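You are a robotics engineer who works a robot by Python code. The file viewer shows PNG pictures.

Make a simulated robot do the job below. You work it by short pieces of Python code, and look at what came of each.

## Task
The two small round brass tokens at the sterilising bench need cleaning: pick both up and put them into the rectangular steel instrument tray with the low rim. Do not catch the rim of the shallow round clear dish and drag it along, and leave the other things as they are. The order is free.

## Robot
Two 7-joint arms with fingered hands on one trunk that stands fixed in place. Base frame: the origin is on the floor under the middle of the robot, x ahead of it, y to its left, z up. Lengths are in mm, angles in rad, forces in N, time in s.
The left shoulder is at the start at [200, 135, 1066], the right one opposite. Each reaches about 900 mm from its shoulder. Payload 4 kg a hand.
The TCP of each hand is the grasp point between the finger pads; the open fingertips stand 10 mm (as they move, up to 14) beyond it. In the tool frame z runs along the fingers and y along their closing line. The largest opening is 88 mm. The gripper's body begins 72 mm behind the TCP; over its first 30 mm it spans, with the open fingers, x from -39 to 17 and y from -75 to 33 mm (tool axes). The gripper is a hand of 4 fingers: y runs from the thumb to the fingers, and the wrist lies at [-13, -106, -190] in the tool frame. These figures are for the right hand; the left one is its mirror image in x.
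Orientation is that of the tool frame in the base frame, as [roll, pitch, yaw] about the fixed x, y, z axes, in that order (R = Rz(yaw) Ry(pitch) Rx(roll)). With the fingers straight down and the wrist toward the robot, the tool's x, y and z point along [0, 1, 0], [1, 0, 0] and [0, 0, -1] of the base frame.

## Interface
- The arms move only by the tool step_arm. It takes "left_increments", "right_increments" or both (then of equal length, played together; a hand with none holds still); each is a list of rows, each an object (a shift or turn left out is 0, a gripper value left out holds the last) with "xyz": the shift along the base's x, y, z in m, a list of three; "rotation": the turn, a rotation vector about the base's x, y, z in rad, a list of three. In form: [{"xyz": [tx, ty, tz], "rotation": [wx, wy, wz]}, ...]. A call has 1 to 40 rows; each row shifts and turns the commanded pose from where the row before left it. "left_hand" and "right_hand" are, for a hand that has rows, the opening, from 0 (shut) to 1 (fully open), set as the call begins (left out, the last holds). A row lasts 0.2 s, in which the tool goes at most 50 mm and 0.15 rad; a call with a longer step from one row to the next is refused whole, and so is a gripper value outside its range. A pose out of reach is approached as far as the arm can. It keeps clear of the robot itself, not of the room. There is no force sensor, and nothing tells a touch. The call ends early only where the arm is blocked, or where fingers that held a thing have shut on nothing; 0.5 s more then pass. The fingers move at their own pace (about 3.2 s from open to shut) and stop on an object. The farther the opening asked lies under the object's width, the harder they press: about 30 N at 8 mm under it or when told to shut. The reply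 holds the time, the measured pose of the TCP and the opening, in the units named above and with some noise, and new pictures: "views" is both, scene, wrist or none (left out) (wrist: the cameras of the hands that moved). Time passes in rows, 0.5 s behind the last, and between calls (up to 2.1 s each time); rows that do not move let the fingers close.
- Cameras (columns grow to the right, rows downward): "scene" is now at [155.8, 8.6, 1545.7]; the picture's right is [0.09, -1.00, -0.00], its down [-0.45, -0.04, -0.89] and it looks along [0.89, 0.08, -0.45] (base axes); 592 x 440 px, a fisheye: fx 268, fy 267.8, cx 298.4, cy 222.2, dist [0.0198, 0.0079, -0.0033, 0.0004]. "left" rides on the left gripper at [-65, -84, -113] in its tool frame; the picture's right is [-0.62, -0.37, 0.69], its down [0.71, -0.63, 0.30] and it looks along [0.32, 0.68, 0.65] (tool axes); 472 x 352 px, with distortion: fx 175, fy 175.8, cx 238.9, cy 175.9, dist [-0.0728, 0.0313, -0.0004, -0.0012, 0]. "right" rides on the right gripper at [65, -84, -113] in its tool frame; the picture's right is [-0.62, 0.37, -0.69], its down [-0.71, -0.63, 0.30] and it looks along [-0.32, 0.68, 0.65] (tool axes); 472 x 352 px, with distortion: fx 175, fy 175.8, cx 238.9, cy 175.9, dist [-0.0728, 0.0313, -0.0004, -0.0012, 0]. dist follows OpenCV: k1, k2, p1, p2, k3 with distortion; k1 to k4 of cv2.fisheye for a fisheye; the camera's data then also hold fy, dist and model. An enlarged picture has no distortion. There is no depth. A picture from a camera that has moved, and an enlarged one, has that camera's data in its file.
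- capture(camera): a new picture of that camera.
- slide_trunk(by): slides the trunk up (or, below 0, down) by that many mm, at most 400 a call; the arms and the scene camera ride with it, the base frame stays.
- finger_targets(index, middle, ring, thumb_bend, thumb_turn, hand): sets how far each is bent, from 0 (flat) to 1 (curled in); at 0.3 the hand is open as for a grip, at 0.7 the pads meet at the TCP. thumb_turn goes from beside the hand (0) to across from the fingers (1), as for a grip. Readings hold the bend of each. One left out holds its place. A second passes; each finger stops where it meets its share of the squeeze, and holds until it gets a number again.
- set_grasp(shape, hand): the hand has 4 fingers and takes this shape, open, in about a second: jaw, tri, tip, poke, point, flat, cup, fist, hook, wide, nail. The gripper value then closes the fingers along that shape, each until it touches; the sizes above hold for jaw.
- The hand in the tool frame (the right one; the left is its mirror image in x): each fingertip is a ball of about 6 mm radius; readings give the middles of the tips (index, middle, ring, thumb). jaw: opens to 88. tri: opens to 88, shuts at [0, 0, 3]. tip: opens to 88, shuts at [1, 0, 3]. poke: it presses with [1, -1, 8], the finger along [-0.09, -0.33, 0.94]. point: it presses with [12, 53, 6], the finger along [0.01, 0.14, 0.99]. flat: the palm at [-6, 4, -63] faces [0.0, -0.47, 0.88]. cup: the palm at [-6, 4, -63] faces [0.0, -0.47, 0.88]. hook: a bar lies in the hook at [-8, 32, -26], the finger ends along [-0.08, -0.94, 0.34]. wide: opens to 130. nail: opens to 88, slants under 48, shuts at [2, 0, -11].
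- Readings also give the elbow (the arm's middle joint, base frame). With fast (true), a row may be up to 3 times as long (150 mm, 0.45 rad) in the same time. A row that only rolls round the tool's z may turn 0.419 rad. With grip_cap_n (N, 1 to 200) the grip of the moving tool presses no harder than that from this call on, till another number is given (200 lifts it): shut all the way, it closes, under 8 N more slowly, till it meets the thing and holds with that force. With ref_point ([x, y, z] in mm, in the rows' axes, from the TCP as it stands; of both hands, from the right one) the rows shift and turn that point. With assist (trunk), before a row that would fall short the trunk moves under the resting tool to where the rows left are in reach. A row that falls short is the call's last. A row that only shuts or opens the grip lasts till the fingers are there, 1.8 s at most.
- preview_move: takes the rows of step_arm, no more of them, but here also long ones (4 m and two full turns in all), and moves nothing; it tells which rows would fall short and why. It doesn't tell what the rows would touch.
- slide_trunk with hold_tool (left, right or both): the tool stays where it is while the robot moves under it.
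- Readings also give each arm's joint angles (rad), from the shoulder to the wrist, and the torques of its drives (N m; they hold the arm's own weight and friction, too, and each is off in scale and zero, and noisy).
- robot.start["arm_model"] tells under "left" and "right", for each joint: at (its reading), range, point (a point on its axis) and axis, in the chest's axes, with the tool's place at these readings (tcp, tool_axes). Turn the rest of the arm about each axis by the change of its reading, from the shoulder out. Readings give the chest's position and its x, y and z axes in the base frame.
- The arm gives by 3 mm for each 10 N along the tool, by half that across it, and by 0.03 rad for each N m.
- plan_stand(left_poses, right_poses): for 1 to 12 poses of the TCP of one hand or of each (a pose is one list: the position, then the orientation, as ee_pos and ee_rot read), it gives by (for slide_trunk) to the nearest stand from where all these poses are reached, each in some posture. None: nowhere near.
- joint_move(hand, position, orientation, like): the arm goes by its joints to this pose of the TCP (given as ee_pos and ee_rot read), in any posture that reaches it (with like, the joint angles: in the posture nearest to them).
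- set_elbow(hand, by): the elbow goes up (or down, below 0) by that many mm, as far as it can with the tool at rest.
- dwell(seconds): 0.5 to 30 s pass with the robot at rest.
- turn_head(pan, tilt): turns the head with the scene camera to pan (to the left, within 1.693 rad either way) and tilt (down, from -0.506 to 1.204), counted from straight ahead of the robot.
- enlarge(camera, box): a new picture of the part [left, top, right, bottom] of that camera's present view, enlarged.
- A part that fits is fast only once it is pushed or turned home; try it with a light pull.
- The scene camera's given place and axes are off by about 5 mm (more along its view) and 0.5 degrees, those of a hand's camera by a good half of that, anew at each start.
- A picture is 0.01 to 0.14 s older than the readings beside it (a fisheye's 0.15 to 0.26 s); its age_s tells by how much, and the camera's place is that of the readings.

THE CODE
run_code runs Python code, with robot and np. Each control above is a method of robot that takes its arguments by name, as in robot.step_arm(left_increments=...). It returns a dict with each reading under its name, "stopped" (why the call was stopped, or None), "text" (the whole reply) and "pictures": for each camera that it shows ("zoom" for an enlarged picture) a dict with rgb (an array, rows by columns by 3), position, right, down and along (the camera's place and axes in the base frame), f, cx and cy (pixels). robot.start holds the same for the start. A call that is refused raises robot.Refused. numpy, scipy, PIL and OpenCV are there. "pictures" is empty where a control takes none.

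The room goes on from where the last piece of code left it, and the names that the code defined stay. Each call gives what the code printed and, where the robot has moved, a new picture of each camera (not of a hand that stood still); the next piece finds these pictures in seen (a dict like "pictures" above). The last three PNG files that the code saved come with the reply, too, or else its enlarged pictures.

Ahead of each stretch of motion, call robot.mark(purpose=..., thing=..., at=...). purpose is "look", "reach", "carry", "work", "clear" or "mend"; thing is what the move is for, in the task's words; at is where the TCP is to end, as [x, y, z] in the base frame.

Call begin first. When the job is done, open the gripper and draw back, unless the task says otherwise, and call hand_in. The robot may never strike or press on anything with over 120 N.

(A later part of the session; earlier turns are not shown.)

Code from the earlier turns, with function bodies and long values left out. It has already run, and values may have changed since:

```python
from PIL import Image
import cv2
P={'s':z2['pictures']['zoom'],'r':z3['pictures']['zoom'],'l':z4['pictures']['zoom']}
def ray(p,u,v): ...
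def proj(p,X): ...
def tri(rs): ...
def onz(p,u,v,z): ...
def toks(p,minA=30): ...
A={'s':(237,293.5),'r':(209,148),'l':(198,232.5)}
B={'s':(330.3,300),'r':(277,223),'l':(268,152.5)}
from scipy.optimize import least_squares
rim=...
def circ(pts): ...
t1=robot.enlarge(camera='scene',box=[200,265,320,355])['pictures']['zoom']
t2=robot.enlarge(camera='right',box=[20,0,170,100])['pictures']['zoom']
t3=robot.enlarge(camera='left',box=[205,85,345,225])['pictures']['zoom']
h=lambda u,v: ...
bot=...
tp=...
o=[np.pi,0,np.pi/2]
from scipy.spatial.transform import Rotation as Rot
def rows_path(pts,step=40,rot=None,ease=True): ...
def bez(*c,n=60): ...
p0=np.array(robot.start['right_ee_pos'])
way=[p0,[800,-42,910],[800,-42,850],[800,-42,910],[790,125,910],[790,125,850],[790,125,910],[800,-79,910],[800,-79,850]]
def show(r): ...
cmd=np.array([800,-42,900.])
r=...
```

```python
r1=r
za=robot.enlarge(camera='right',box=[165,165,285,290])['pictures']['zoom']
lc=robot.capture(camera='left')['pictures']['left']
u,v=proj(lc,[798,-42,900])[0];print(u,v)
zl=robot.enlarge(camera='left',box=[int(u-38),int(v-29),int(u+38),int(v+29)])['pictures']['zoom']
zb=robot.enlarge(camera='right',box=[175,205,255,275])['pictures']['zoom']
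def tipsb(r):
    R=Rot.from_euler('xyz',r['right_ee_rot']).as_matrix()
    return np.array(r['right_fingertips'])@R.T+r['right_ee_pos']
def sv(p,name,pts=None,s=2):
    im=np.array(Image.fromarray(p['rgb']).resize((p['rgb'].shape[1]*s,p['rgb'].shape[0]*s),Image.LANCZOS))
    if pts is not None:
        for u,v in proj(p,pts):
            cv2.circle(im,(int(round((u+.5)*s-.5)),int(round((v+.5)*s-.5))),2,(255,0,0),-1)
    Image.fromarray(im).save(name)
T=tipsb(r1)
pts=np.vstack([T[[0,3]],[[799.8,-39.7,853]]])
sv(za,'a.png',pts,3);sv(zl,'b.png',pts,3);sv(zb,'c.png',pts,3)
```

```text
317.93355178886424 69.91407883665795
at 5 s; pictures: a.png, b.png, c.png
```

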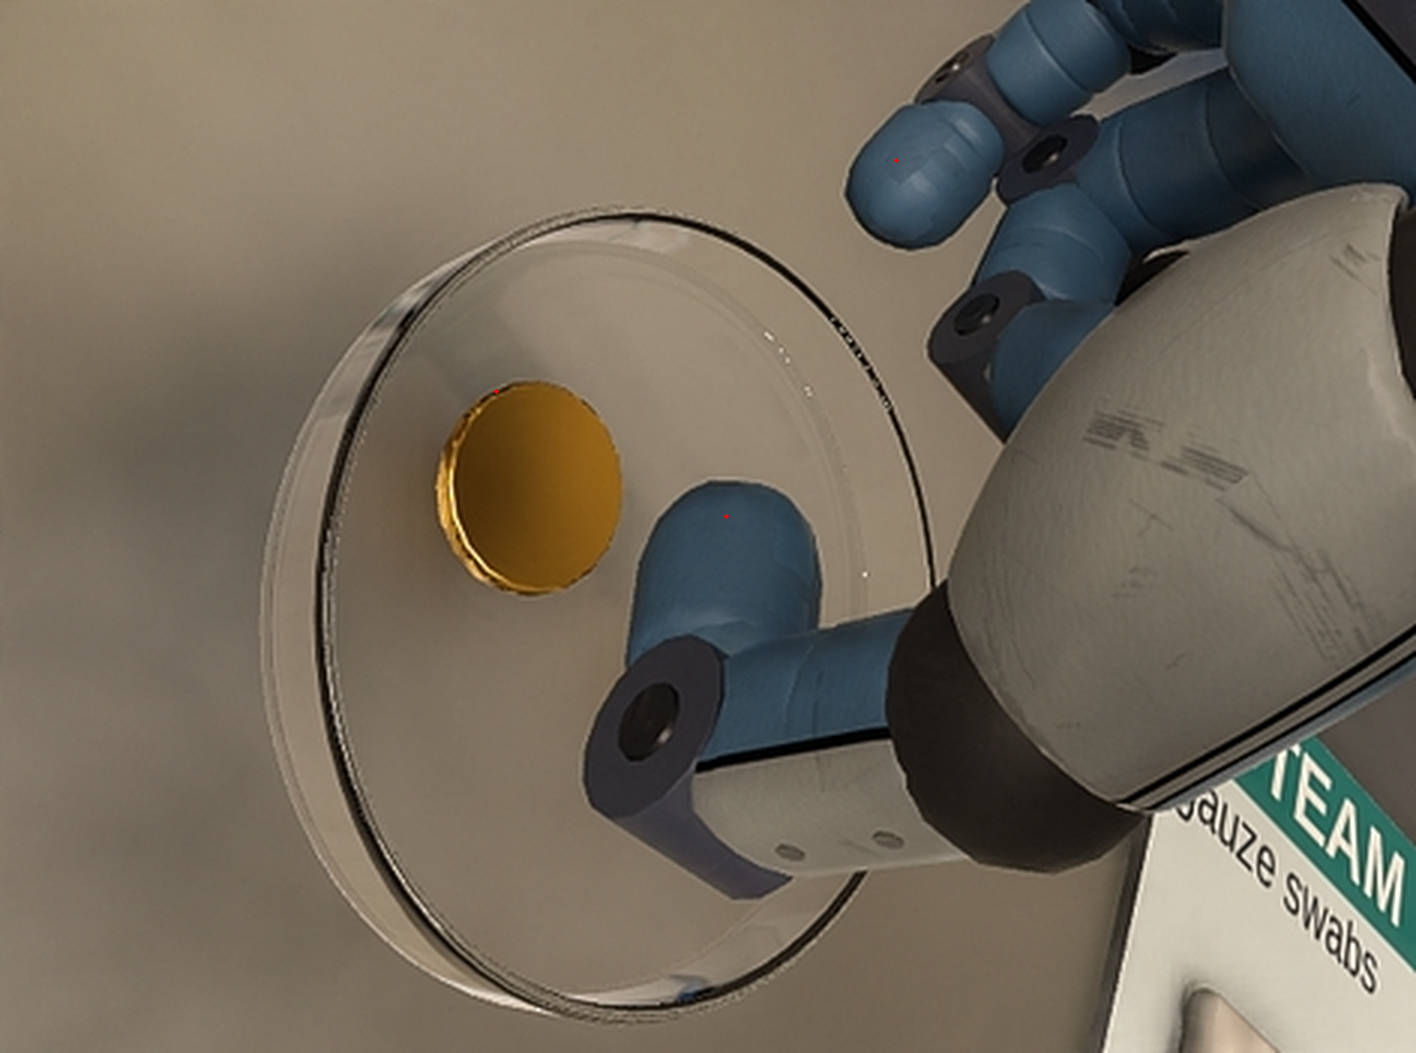

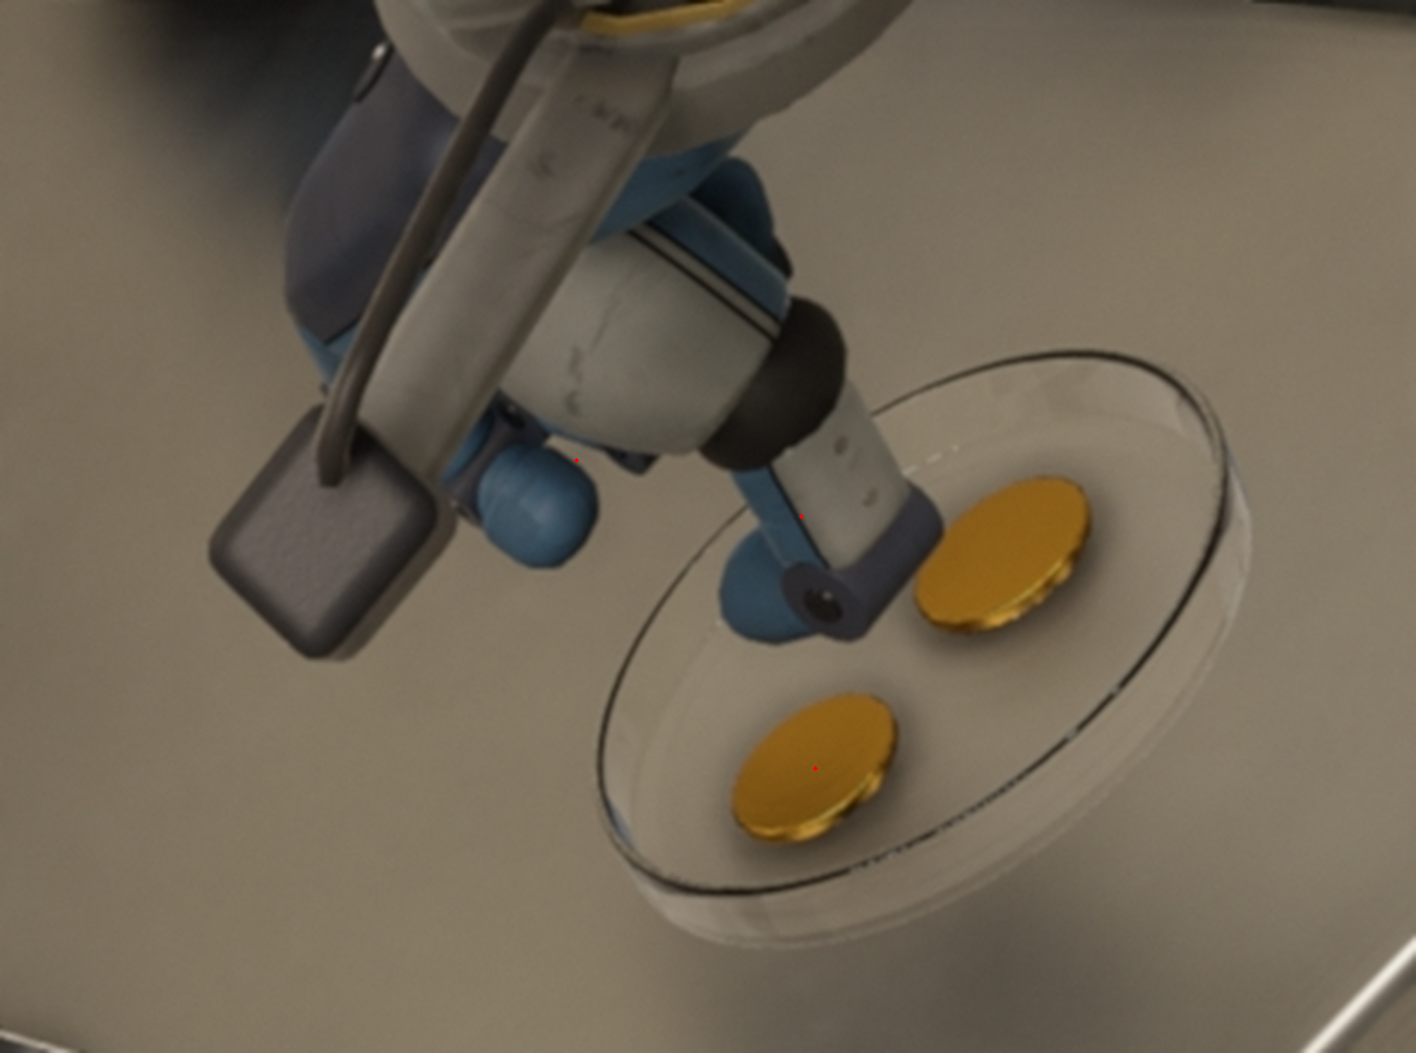

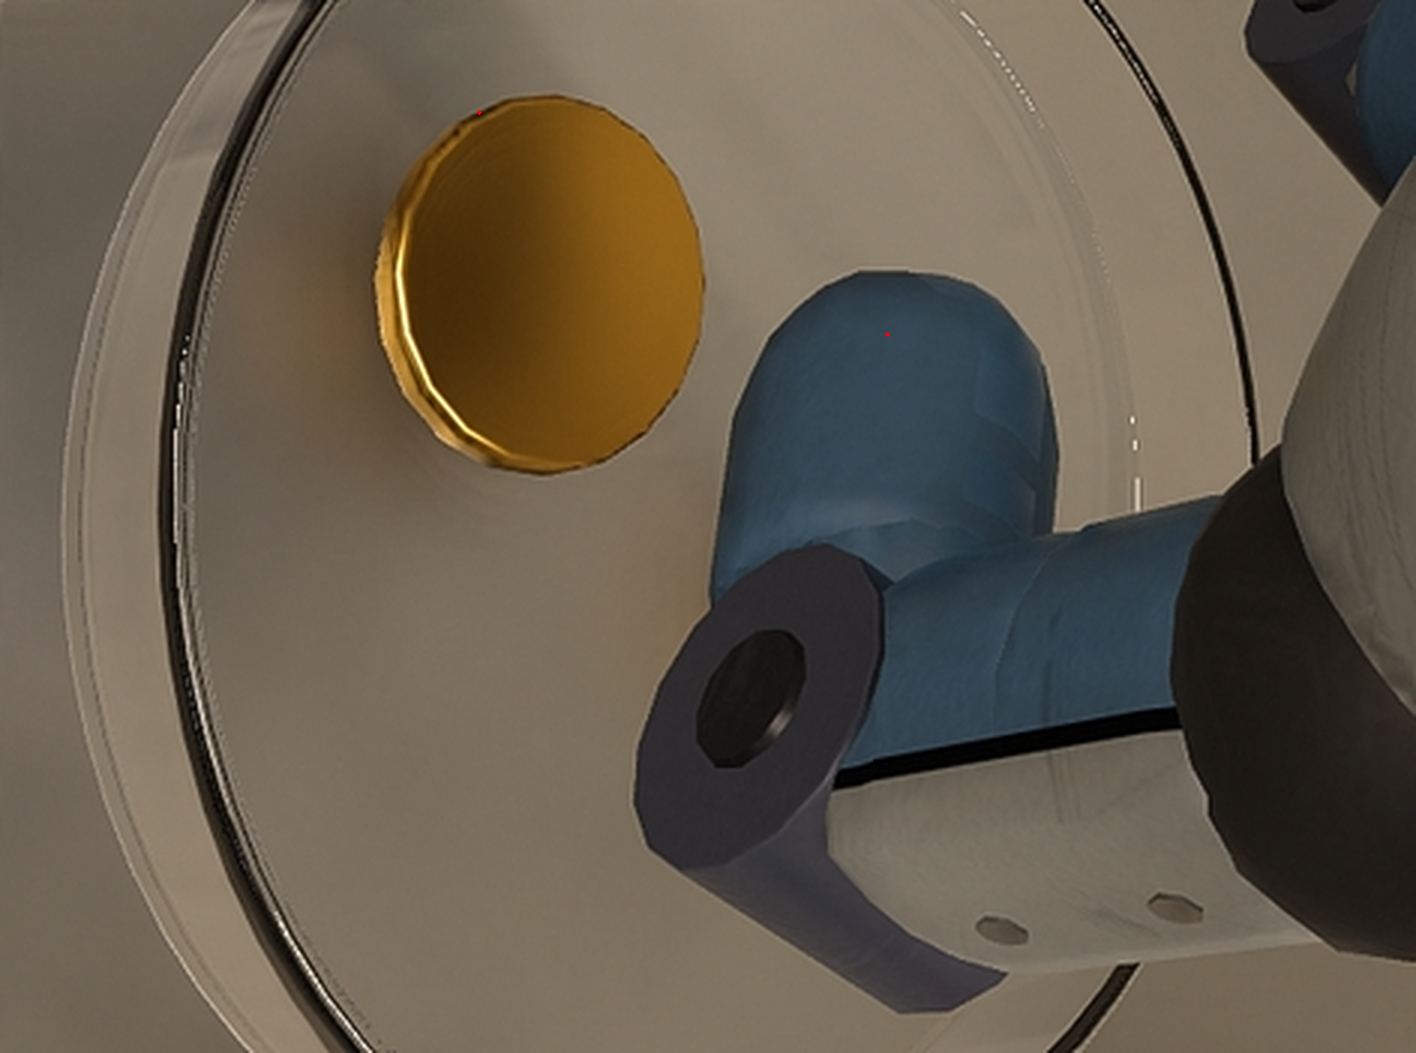

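```python
h3=lambda u,v:((u+.5)/3-.5,(v+.5)/3-.5)
rimN=[(640,214),(740,246),(830,318),(895,420),(932,570),(530,232),(450,283),(385,360),(340,470),(321,620),(345,780),(420,910),(520,985),(620,1010),(740,985),(830,920)]
tokN=[(550,96),(620,115),(680,180),(705,275),(690,370),(640,437),(480,110)]
for z in (850,855,860,865,870,875):
    print(z,'rim',circ(np.array([onz(za,*h3(*uv),z) for uv in rimN])),'tok',circ(np.array([onz(zb,*h3(*uv),z-7) for uv in tokN])))
print({a:b for a,b in za.items() if a!='rgb'})
print({a:b for a,b in zl.items() if a!='rgb'})
e1=robot.enlarge(camera='right',box=[130,0,290,120])['pictures']['zoom']
e2=robot.enlarge(camera='right',box=[240,240,380,350])['pictures']['zoom']
e3=robot.enlarge(camera='scene',box=[295,260,385,340])['pictures']['zoom']
sv(e1,'a.png',None,2);sv(e2,'b.png',None,2);sv(e3,'c.png',pts,2)
```

```text
850 rim (array([799.9, -78. ,  51.3]), np.float64(0.46)) tok (array([799.4, -56.3,  14. ]), np.float64(0.1))
855 rim (array([797.3, -75. ,  49.7]), np.float64(0.45)) tok (array([796.9, -54. ,  13.6]), np.float64(0.1))
860 rim (array([794.7, -72. ,  48.2]), np.float64(0.43)) tok (array([794.5, -51.8,  13.2]), np.float64(0.09))
865 rim (array([792.1, -69. ,  46.6]), np.float64(0.42)) tok (array([792. , -49.5,  12.8]), np.float64(0.09))
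870 rim (array([789.5, -65.9,  45. ]), np.float64(0.41)) tok (array([789.5, -47.2,  12.3]), np.float64(0.09))
875 rim (array([786.9, -62.9,  43.5]), np.float64(0.39)) tok (array([787. , -45. ,  11.9]), np.float64(0.08))
{'position': array([ 715.1,   20.8, 1013.2]), 'right': array([ 0.3696, -0.6202,  0.6919]), 'down': array([-0.6313, -0.714 , -0.3027]), 'along': array([ 0.6818, -0.3249, -0.6554]), 'f': 477.7, 'cx': 275.0, 'cy': 29.9, 'age_s': 0.106}
{'position': array([ 409.6,  136.1, 1240. ]), 'right': array([-0.3708, -0.6199, -0.6916]), 'down': array([-0.6292,  0.7153, -0.3038]), 'along': array([ 0.6831,  0.3225, -0.6553]), 'f': 983.1, 'cx': -220.6, 'cy': 793.9, 'age_s': 0.095}
at 5 s; pictures: a.png, b.png, c.png
```

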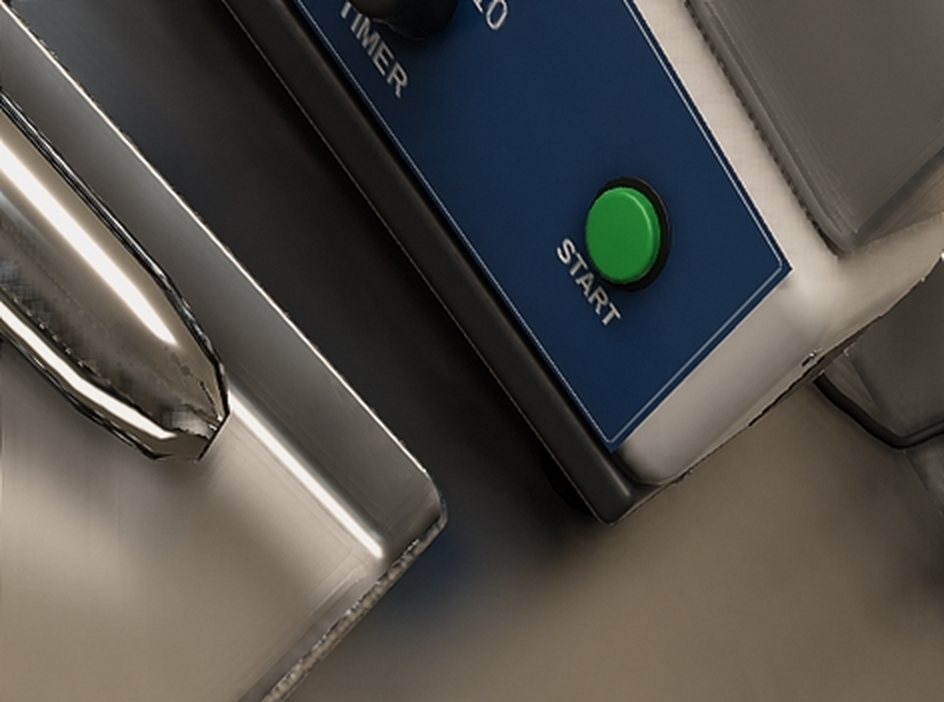

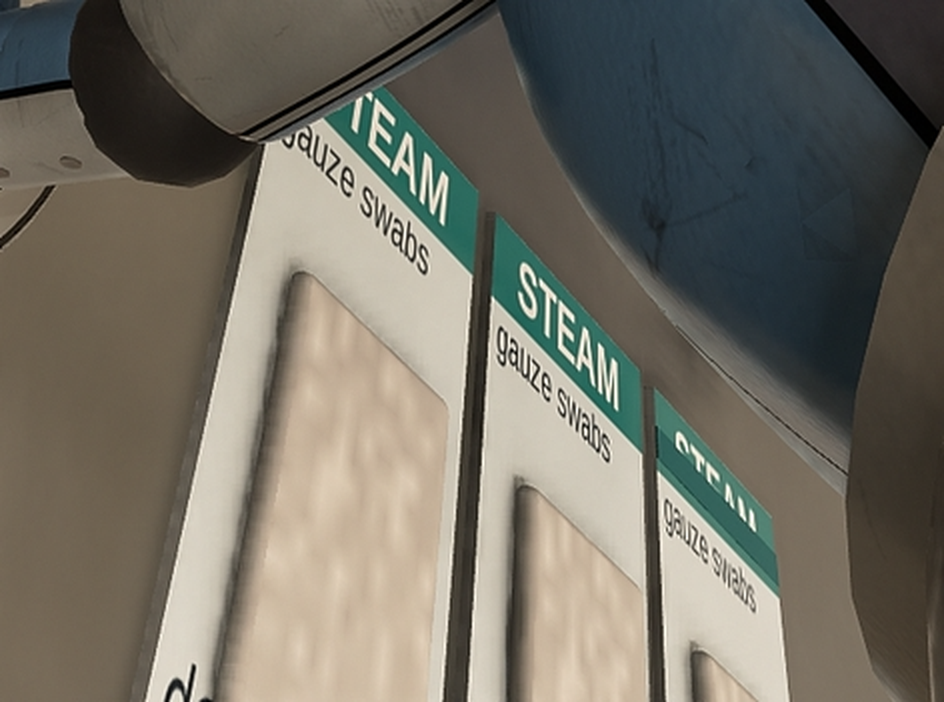

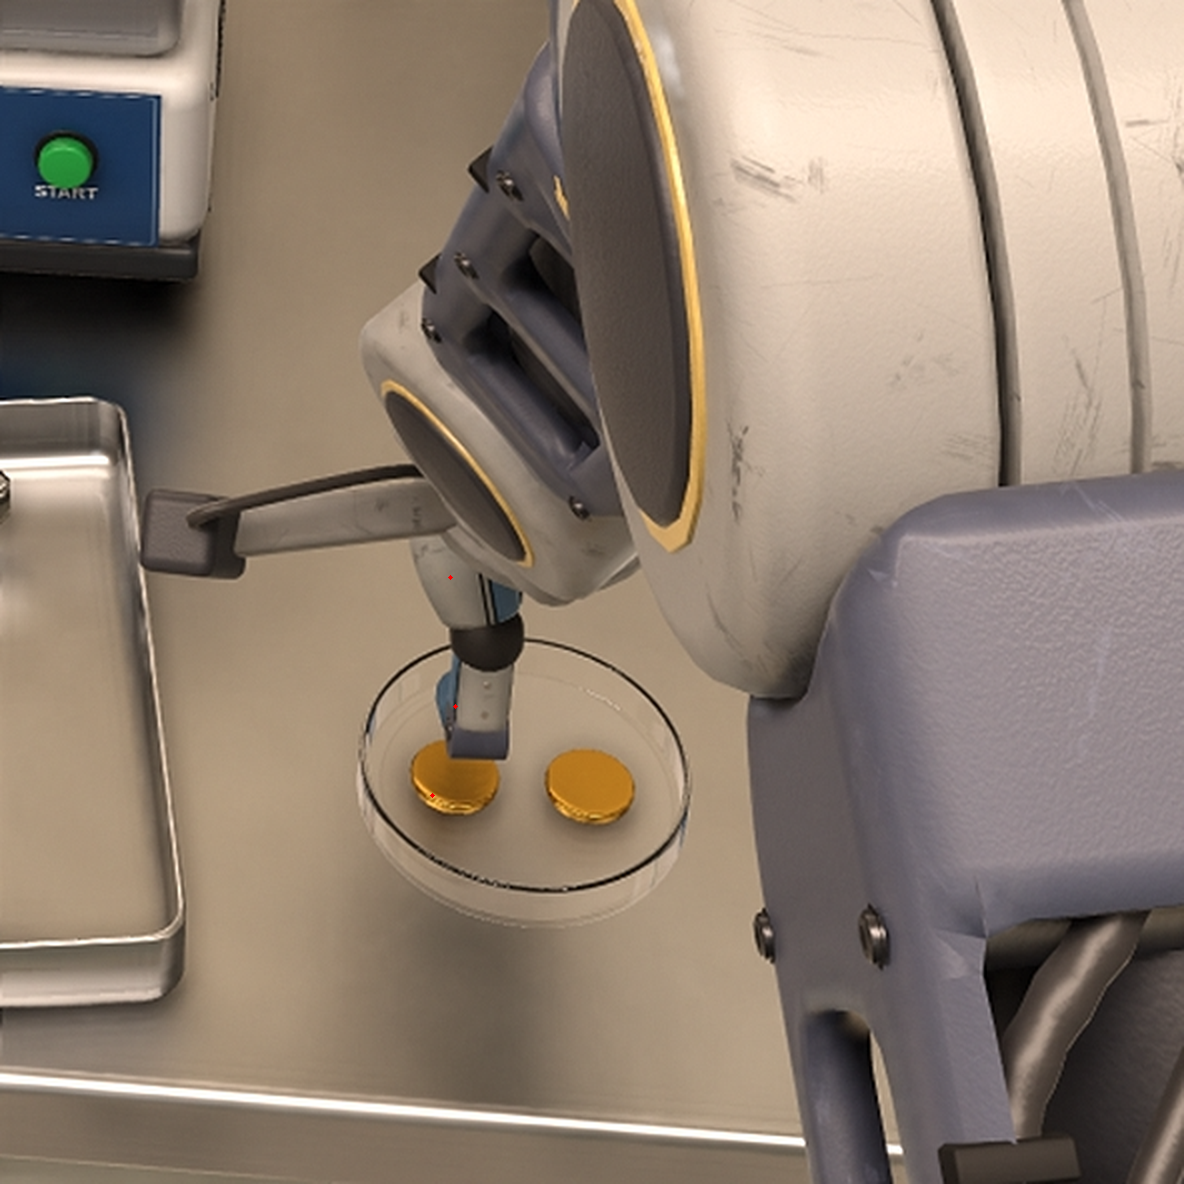

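```python
rs0=robot.start['pictures']['right']
def green(p):
    hsv=cv2.cvtColor(p['rgb'],cv2.COLOR_RGB2HSV)
    m=((hsv[...,1]>120)&(hsv[...,0]>50)&(hsv[...,0]<75)&(hsv[...,2]>70)).astype(np.uint8)
    n,l,s,c=cv2.connectedComponentsWithStats(m)
    return [(c[i].round(2),s[i,4]) for i in range(1,n) if s[i,4]>10]
print(green(rs0),green(e1),green(e3),green(t3))
obs=[('A','s',P['s'],A['s']),('A','r',P['r'],(209,148)),('A','l',P['l'],A['l']),('A','r',zb,h3(551,278)),
('B','s',P['s'],B['s']),('B','r',P['r'],B['r']),('B','l',P['l'],B['l']),
('G','s',e3,h(65,160)),('G','r',e1,h(622,235)),('G','l',t3,h(351,27)),('G','r',rs0,tuple(green(rs0)[0][0])),
('C1','s',e3,h(161,95)),('C1','r',e1,h(791,268)),
('C2','s',e3,h(158,246)),('C2','r',e1,h(611,453)),
('ten','s',t1,h(884,149)),('ten','r',t2,h(871,66)),('ten','l',t3,h(302,84)),
('R','r',t2,h(834,104)),('R','r',e1,h(393,81)),('R','s',t1,h(866,197)),
('T1','r',t2,h(843,308)),('T1','l',t3,h(457,63)),('T1','s',t1,h(1030,338)),('T1','r',e1,h(444,512)),
('pin','r',zb,h3(750,697)),('pin','l',zl,h3(821,603)),('pin','s',e3,h(450,729)),
('idx','r',za,h3(906,186)),('idx','l',zl,h3(541,512))]
names=sorted({o[0] for o in obs})
def corr(p,e):
    M=np.stack([p['right'],p['down'],p['along']],1)
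    M2=M@Rot.from_rotvec(e[3:]).as_matrix()
    q=dict(p);q['position']=p['position']+M@e[:3];q['right'],q['down'],q['along']=M2.T
    return q
rims=[('s',P['s'],rim['s']),('r',P['r'],rim['r']),('l',P['l'],rim['l']),('r',za,[h3(*uv) for uv in rimN])]
def unpack(x):
    E={k:x[6*i:6*i+6] for i,k in enumerate('srl')}
    return E,x[18:22],{n:x[22+3*i:25+3*i] for i,n in enumerate(names)}
def res(x):
    E,c,X=unpack(x);out=[]
    for k,(a,b) in dict(s=(5,.009),r=(3,.006),l=(3,.008)).items():
        out+=list(E[k][:3]/a)+list(E[k][3:]/b)
    for n,k,p,uv in obs:
        o,d=ray(corr(p,E[k]),*uv);v=X[n]-o
        sg=np.hypot(.0012*np.linalg.norm(v),1.5 if n in('idx','T1') else .4)
        out+=list(np.cross(v,d)/sg)
    for k,p,uvs in rims:
        q=corr(p,E[k])
        out+=[(np.linalg.norm(onz(q,*uv,c[2])[:2]-c[:2])-c[3])/1.2 for uv in uvs]
    out+=list((X['idx']-T[0])/1.0)
    return np.array(out)
x0=np.r_[np.zeros(18),790,-62,872,44,np.concatenate([tri([ray(p,*uv) for m,k,p,uv in obs if m==n])[0] for n in names])]
sol=least_squares(res,x0,x_scale='jac')
E,c,X=unpack(sol.x);sd=np.sqrt(np.diag(np.linalg.inv(sol.jac.T@sol.jac)))
np.set_printoptions(suppress=True,precision=3)
print(sol.cost,E,c,sd[18:22],sep='\n')
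for i,n in enumerate(names):print(n,X[n].round(1),sd[22+3*i:25+3*i].round(1))
```

```text
[(array([171.29,  25.43]), np.int32(28))] [(array([310.76, 116.36]), np.int32(1315))] [(array([32.09, 81.09]), np.int32(539))] [(array([174.89,  12.87]), np.int32(139))]
7.602813528486447
{'s': array([-1.05 ,  0.954,  2.482, -0.005, -0.002, -0.   ]), 'r': array([-1.257, -2.141,  0.221,  0.001, -0.001,  0.003]), 'l': array([ 0.943, -1.026, -2.021,  0.007,  0.007, -0.004])}
[788.017 -60.22  874.378  43.347]
[2.028 1.62  2.045 0.228]
A [788.  -42.1 867.2] [2.1 1.6 2.2]
B [788.  -78.2 867.3] [2.4 1.7 2.4]
C1 [978.6  49.8 946.2] [4.8 1.7 2.4]
C2 [978.8  49.6 886.8] [6.8 1.7 3.9]
G [974.6  79.5 921. ] [3.7 1.6 2.4]
R [979.9 137.  894.7] [4.3 2.1 2.8]
T1 [903.4  57.1 885.4] [4.5 1.8 3.6]
idx [822.7 -41.9 910.9] [1.  0.9 1. ]
pin [754.8 -37.1 918.6] [2.1 1.7 2.3]
ten [979.6 128.  922. ] [4.2 1.8 3. ]
at 5 s; pictures: none, as the robot has not moved
```

```python
robot.mark(purpose='reach',thing='first brass token',at=[788,-43,875])
r=robot.set_grasp(shape='tip',hand='right');show(r)
def lin(d,n):
    t=np.linspace(0,1,n+1);t=3*t**2-2*t**3
    return [{'xyz':(np.array(d,float)*k/1000).tolist()} for k in np.diff(t)]
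r=robot.step_arm(right_increments=lin(np.array([788,-43,895])-r['right_ee_pos'],8),right_hand=33/88);show(r)
r2=r
za2=robot.enlarge(camera='right',box=[165,165,285,290])['pictures']['zoom']
zl2=robot.enlarge(camera='left',box=[292,48,356,98])['pictures']['zoom']
zs2=robot.enlarge(camera='scene',box=[310,293,364,337])['pictures']['zoom']
T2=tipsb(r2)
pts=np.vstack([T2[[0,3]],X['A'],X['B']])
sv(corr(za2,E['r']),'a.png',pts,3);sv(corr(zl2,E['l']),'b.png',pts,3);sv(corr(zs2,E['s']),'c.png',pts,2)
```

```text
stopped None t 5.8
  right_ee_pos [798.7, -42.9, 900.7]
  right_ee_rot [-3.14, -0.001, 1.57]
  right_width 80.1
  right_shape tip
  right_bend [0.31, 0.93, 0.95, 0.35, 0.98]
  right_fingertips [[0.0, 48.2, 1.4], [-6.3, -3.3, -38.9], [-21.2, -5.6, -46.6], [1.0, -48.7, 1.0]]
  right_joint angles [-0.236, 0.719, -0.105, 1.728, -0.574, 0.072, 0.74]
  right_joint torques [-0.42, -16.46, -1.34, -5.36, -0.13, -0.39, 0.08]
  right_elbow [458.4, -77.8, 1313.7]
  chest position [202.5, -0.2, 1065.0]
  tips base [[846.9, -42.9, 899.2], [795.5, -49.2, 939.6], [793.2, -64.1, 947.3], [750.0, -41.9, 899.8]]
stopped None t 8.7
  right_ee_pos [785.6, -42.7, 896.6]
  right_ee_rot [-3.14, -0.001, 1.57]
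  right_width 33.8
  right_shape tip
  right_bend [0.54, 0.93, 0.95, 0.55, 1.0]
  right_fingertips [[0.3, 22.6, 2.8], [-7.3, -4.0, -39.9], [-21.6, -6.3, -46.2], [-0.5, -23.3, 1.7]]
  right_joint angles [-0.276, 0.707, -0.152, 1.777, -0.565, 0.031, 0.754]
  right_joint torques [-0.51, -16.42, -1.69, -5.09, -0.1, -0.39, 0.11]
  right_elbow [453.0, -66.8, 1314.8]
  chest position [202.5, -0.1, 1065.0]
  tips base [[808.2, -42.4, 893.8], [781.7, -50.0, 936.5], [779.4, -64.3, 942.8], [762.3, -43.2, 894.9]]
at 9 s; pictures: scene, right, a.png, b.png, c.png
```

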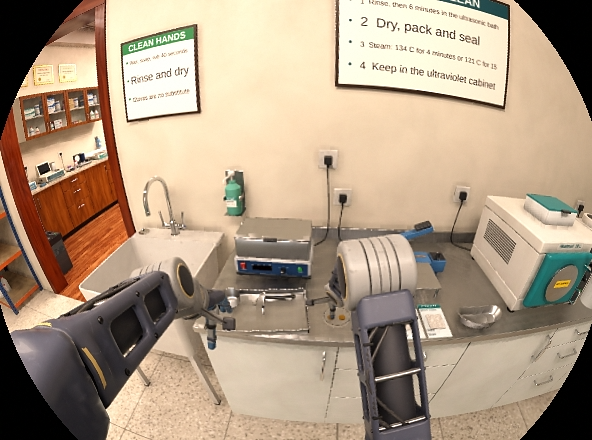

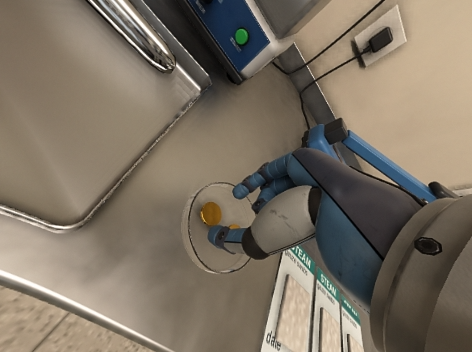

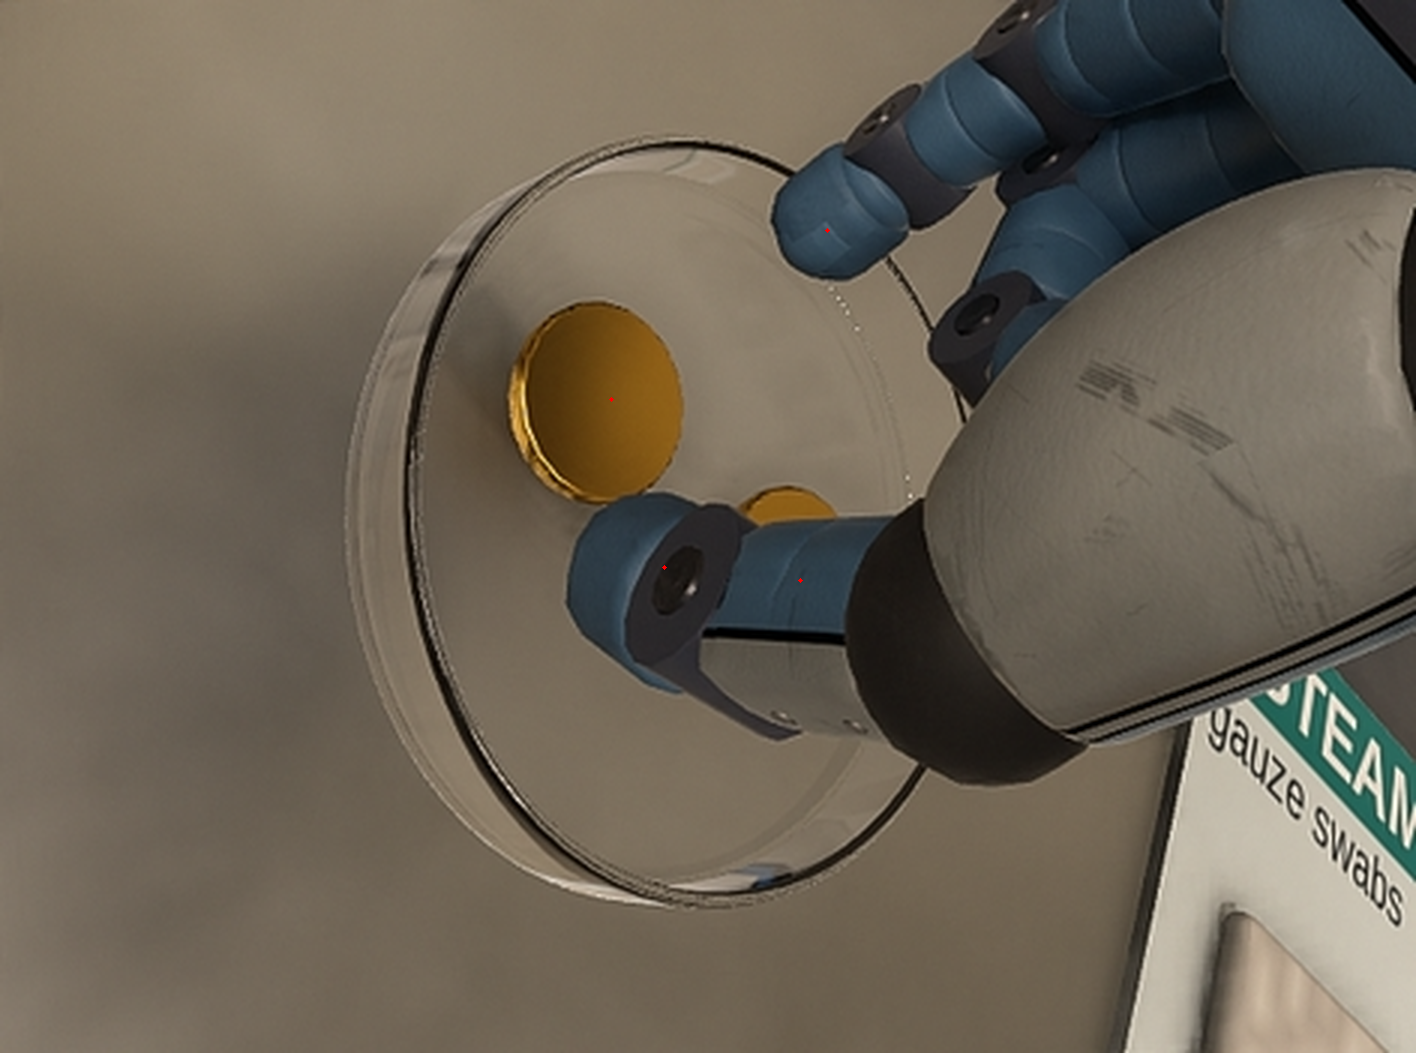

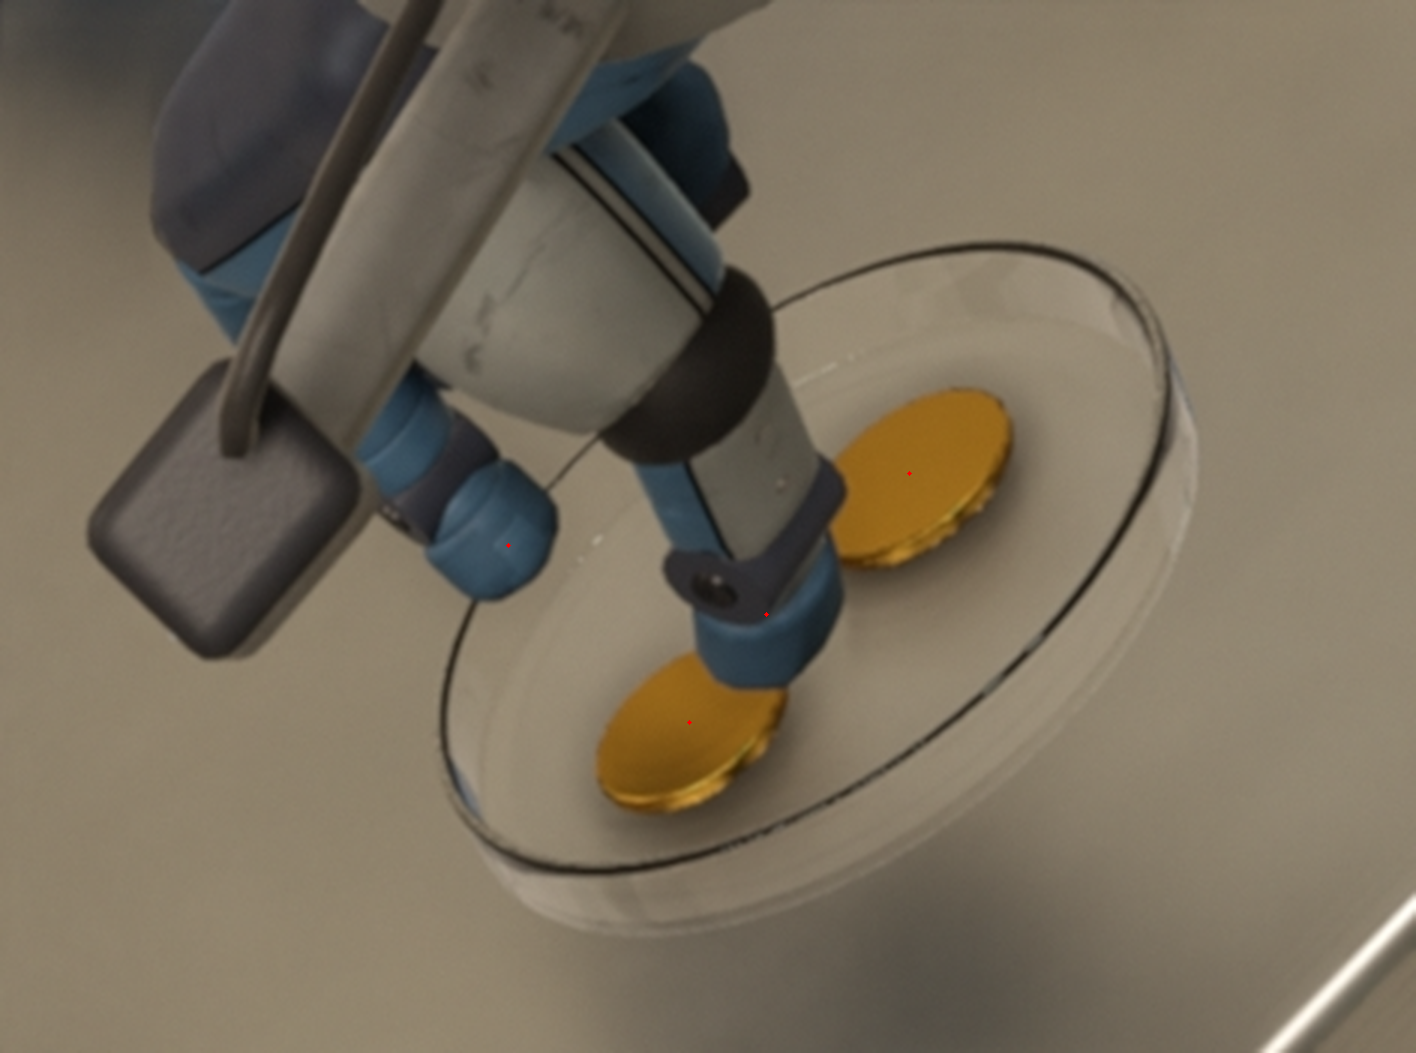

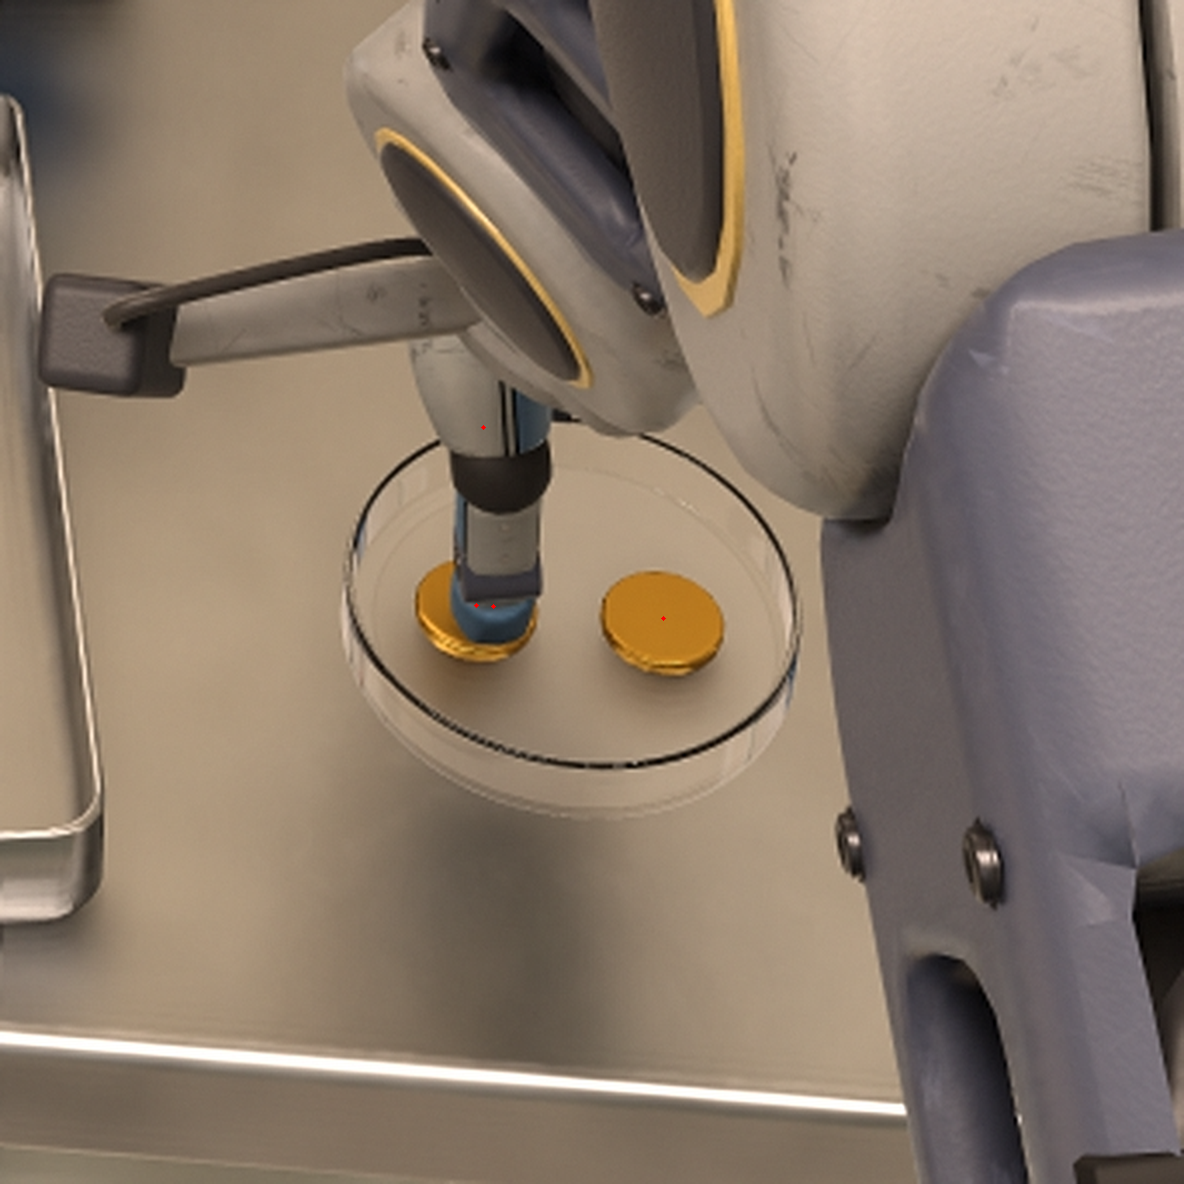

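```python
rc=robot.capture(camera='right');print(rc.keys());print(rc['text'][:600])
for p in (za2,rc['pictures']['right'],seen['right']): print(p['position'])
obs+=[('A','r',za2,h3(603,397)),('pin2','r',za2,h3(677,580)),('pin2','l',zl2,h3(713,591)),('pin2','s',zs2,h(461,570)),
('ipin','r',za2,h3(877,121)),('ipin','l',zl2,h3(394,516)),
('idx2','r',za2,h3(829,226)),('idx2','l',zl2,h3(504,546))]
names=sorted({o[0] for o in obs})
rimN2=[(680,144),(775,170),(900,275),(960,400),(560,178),(480,245),(432,345),(410,460),(418,590),(465,735),(540,832),(620,882),(720,900),(830,868),(900,800)]
rims.append(('r',za2,[h3(*uv) for uv in rimN2]))
def res2(x):
    E,c,X=unpack(x)
    return np.r_[res(x),(X['idx2']-T2[0])/1.2]
x0=np.r_[np.zeros(18),790,-62,872,44,np.concatenate([tri([ray(p,*uv) for m,k,p,uv in obs if m==n])[0] for n in names])]
sol=least_squares(res2,x0,x_scale='jac')
E,c,X=unpack(sol.x);sd=np.sqrt(np.diag(np.linalg.inv(sol.jac.T@sol.jac)))
print(sol.cost,E,c,sd[18:22],sep='\n')
for i,n in enumerate(names):print(n,X[n].round(1),sd[22+3*i:25+3*i].round(1))
botN=[(346,520),(355,420),(385,310),(430,232),(355,630),(395,740),(460,835),(540,885)]
for z in (858,860,862,864): print(z,circ(np.array([onz(corr(za2,E['r']),*h3(*uv),z) for uv in botN])))
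print('tok',circ(np.array([onz(corr(zb,E['r']),*h3(*uv),X['A'][2]) for uv in tokN])))
zc=robot.enlarge(camera='right',box=[190,198,230,228])['pictures']['zoom'];sv(zc,'a.png',None,3)
```

```text
dict_keys(['stopped', 'text', 'taken', 'pictures'])
taken
[ 702.3   21.5 1009.8]
[ 702.3   21.5 1009.8]
[ 702.3   21.5 1009.8]
13.19240382339475
{'s': array([-1.709,  1.175,  2.418, -0.005, -0.001,  0.001]), 'r': array([-0.987, -2.034,  0.026,  0.001, -0.003,  0.003]), 'l': array([ 1.05 , -0.865, -2.26 ,  0.007,  0.006, -0.003])}
[787.275 -59.989 874.432  43.391]
[1.785 1.325 1.854 0.218]
A [787.7 -41.9 866.9] [1.8 1.3 2. ]
B [787.4 -78.  867.3] [2.2 1.4 2.3]
C1 [977.8  49.6 946.3] [4.7 1.4 2.3]
C2 [977.7  49.4 887.1] [6.7 1.4 3.8]
G [973.7  79.4 921.2] [3.5 1.3 2.3]
R [978.8 136.6 895.1] [4.2 1.9 2.7]
T1 [902.6  57.1 885.6] [4.4 1.5 3.5]
idx [822.6 -42.  910.8] [0.9 0.9 0.9]
idx2 [808.4 -42.3 893.8] [1.  0.9 1. ]
ipin [813.7 -34.7 906.2] [8.3 4.2 7.6]
pin [754.6 -37.3 918.5] [1.8 1.4 2.1]
pin2 [753.7 -35.3 911.6] [2.  1.5 2.3]
ten [978.7 127.9 922.2] [4.1 1.5 2.9]
858 (array([792.3, -64.1,  49.4]), np.float64(0.38))
860 (array([791.2, -62.9,  48.8]), np.float64(0.37))
862 (array([790. , -61.8,  48.1]), np.float64(0.37))
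864 (array([788.8, -60.6,  47.5]), np.float64(0.36))
tok (array([788.3, -42.7,  12. ]), np.float64(0.08))
at 9 s; pictures: a.png
```

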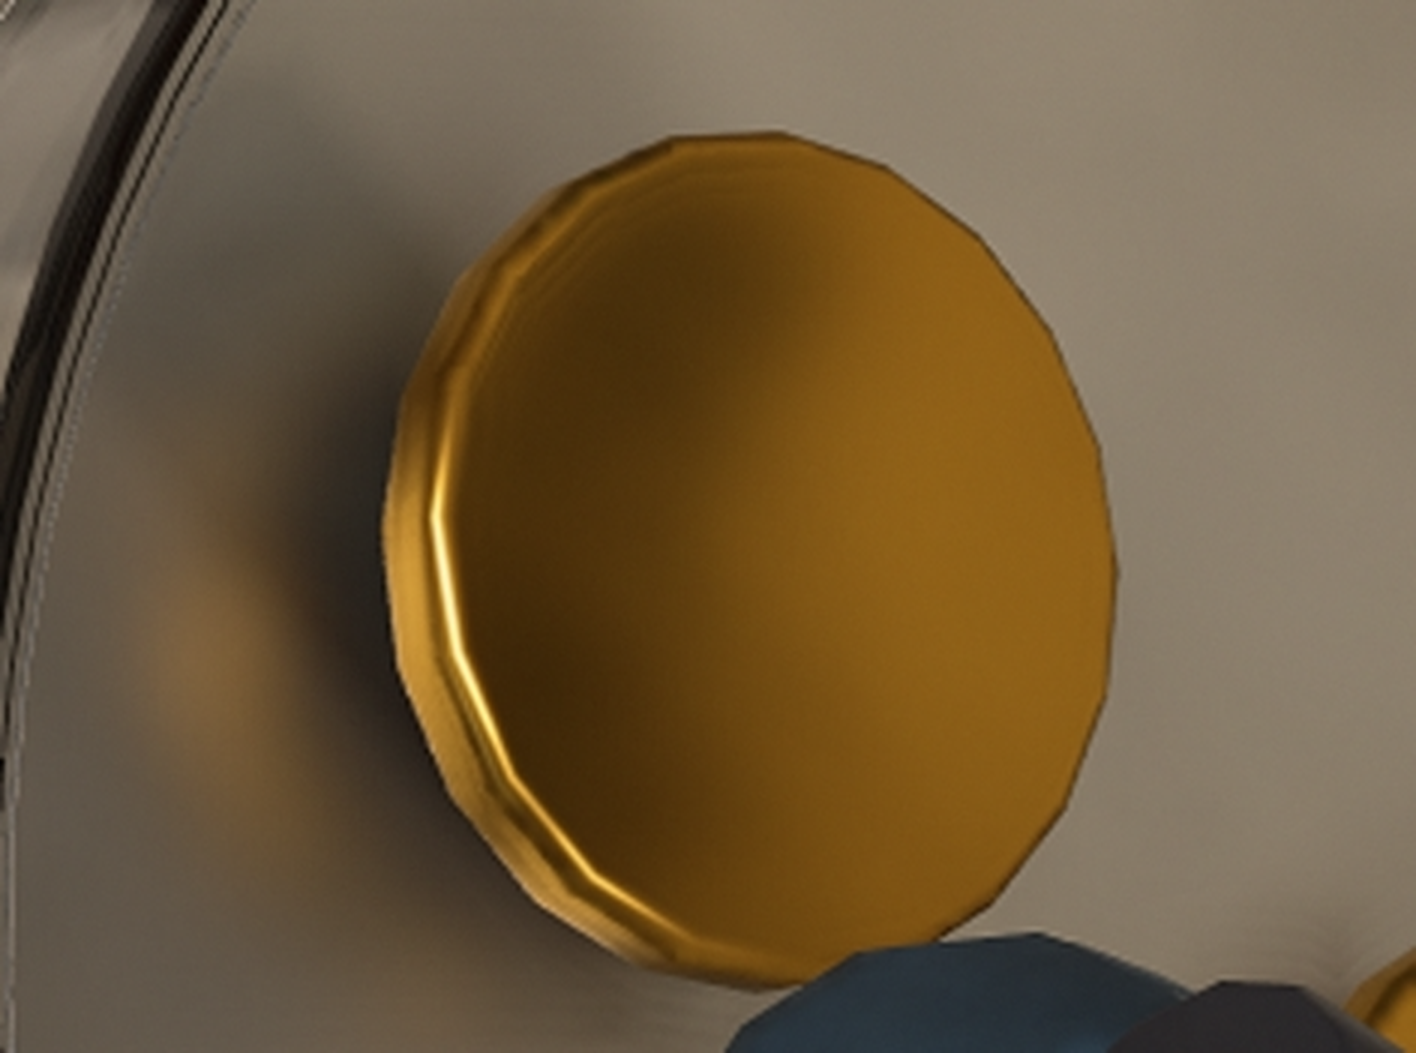

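```python
r=robot.step_arm(right_increments=lin([2.6,0,-15.5],4));show(r)
def look(r,extra=None,rb=[185,150,305,275],lb=[295,50,359,100],sb=[310,293,364,337]):
    a=robot.enlarge(camera='right',box=rb)['pictures']['zoom']
    b=robot.enlarge(camera='left',box=lb)['pictures']['zoom']
    s=robot.enlarge(camera='scene',box=sb)['pictures']['zoom']
    a,b,s=corr(a,E['r']),corr(b,E['l']),corr(s,E['s'])
    th=np.linspace(0,2*np.pi,24,endpoint=False)
    pts=np.vstack([tipsb(r)[[0,3]],X['A'],X['B'],np.stack([c[0]+c[3]*np.cos(th),c[1]+c[3]*np.sin(th),c[2]+0*th],1)])
    if extra is not None: pts=np.vstack([pts,extra])
    sv(a,'a.png',pts,3);sv(b,'b.png',pts,3);sv(s,'c.png',pts,2)
    return a,b,s
L3=look(r);r3=r
```

```text
stopped None t 10.0
  right_ee_pos [787.7, -42.7, 880.0]
  right_ee_rot [-3.14, -0.001, 1.57]
  right_width 33.8
  right_shape tip
  right_bend [0.54, 0.93, 0.95, 0.55, 1.0]
  right_fingertips [[0.3, 22.6, 2.8], [-7.3, -4.0, -39.9], [-21.6, -6.3, -46.2], [-0.5, -23.3, 1.7]]
  right_joint angles [-0.3, 0.745, -0.185, 1.775, -0.555, -0.005, 0.761]
  right_joint torques [-0.64, -16.29, -2.13, -5.2, -0.03, -0.46, 0.13]
  right_elbow [462.4, -63.6, 1304.6]
  chest position [202.5, -0.1, 1065.0]
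  tips base [[810.3, -42.4, 877.2], [783.8, -50.0, 919.9], [781.5, -64.3, 926.2], [764.4, -43.2, 878.3]]
at 10 s; pictures: scene, right, a.png, b.png, c.png
```

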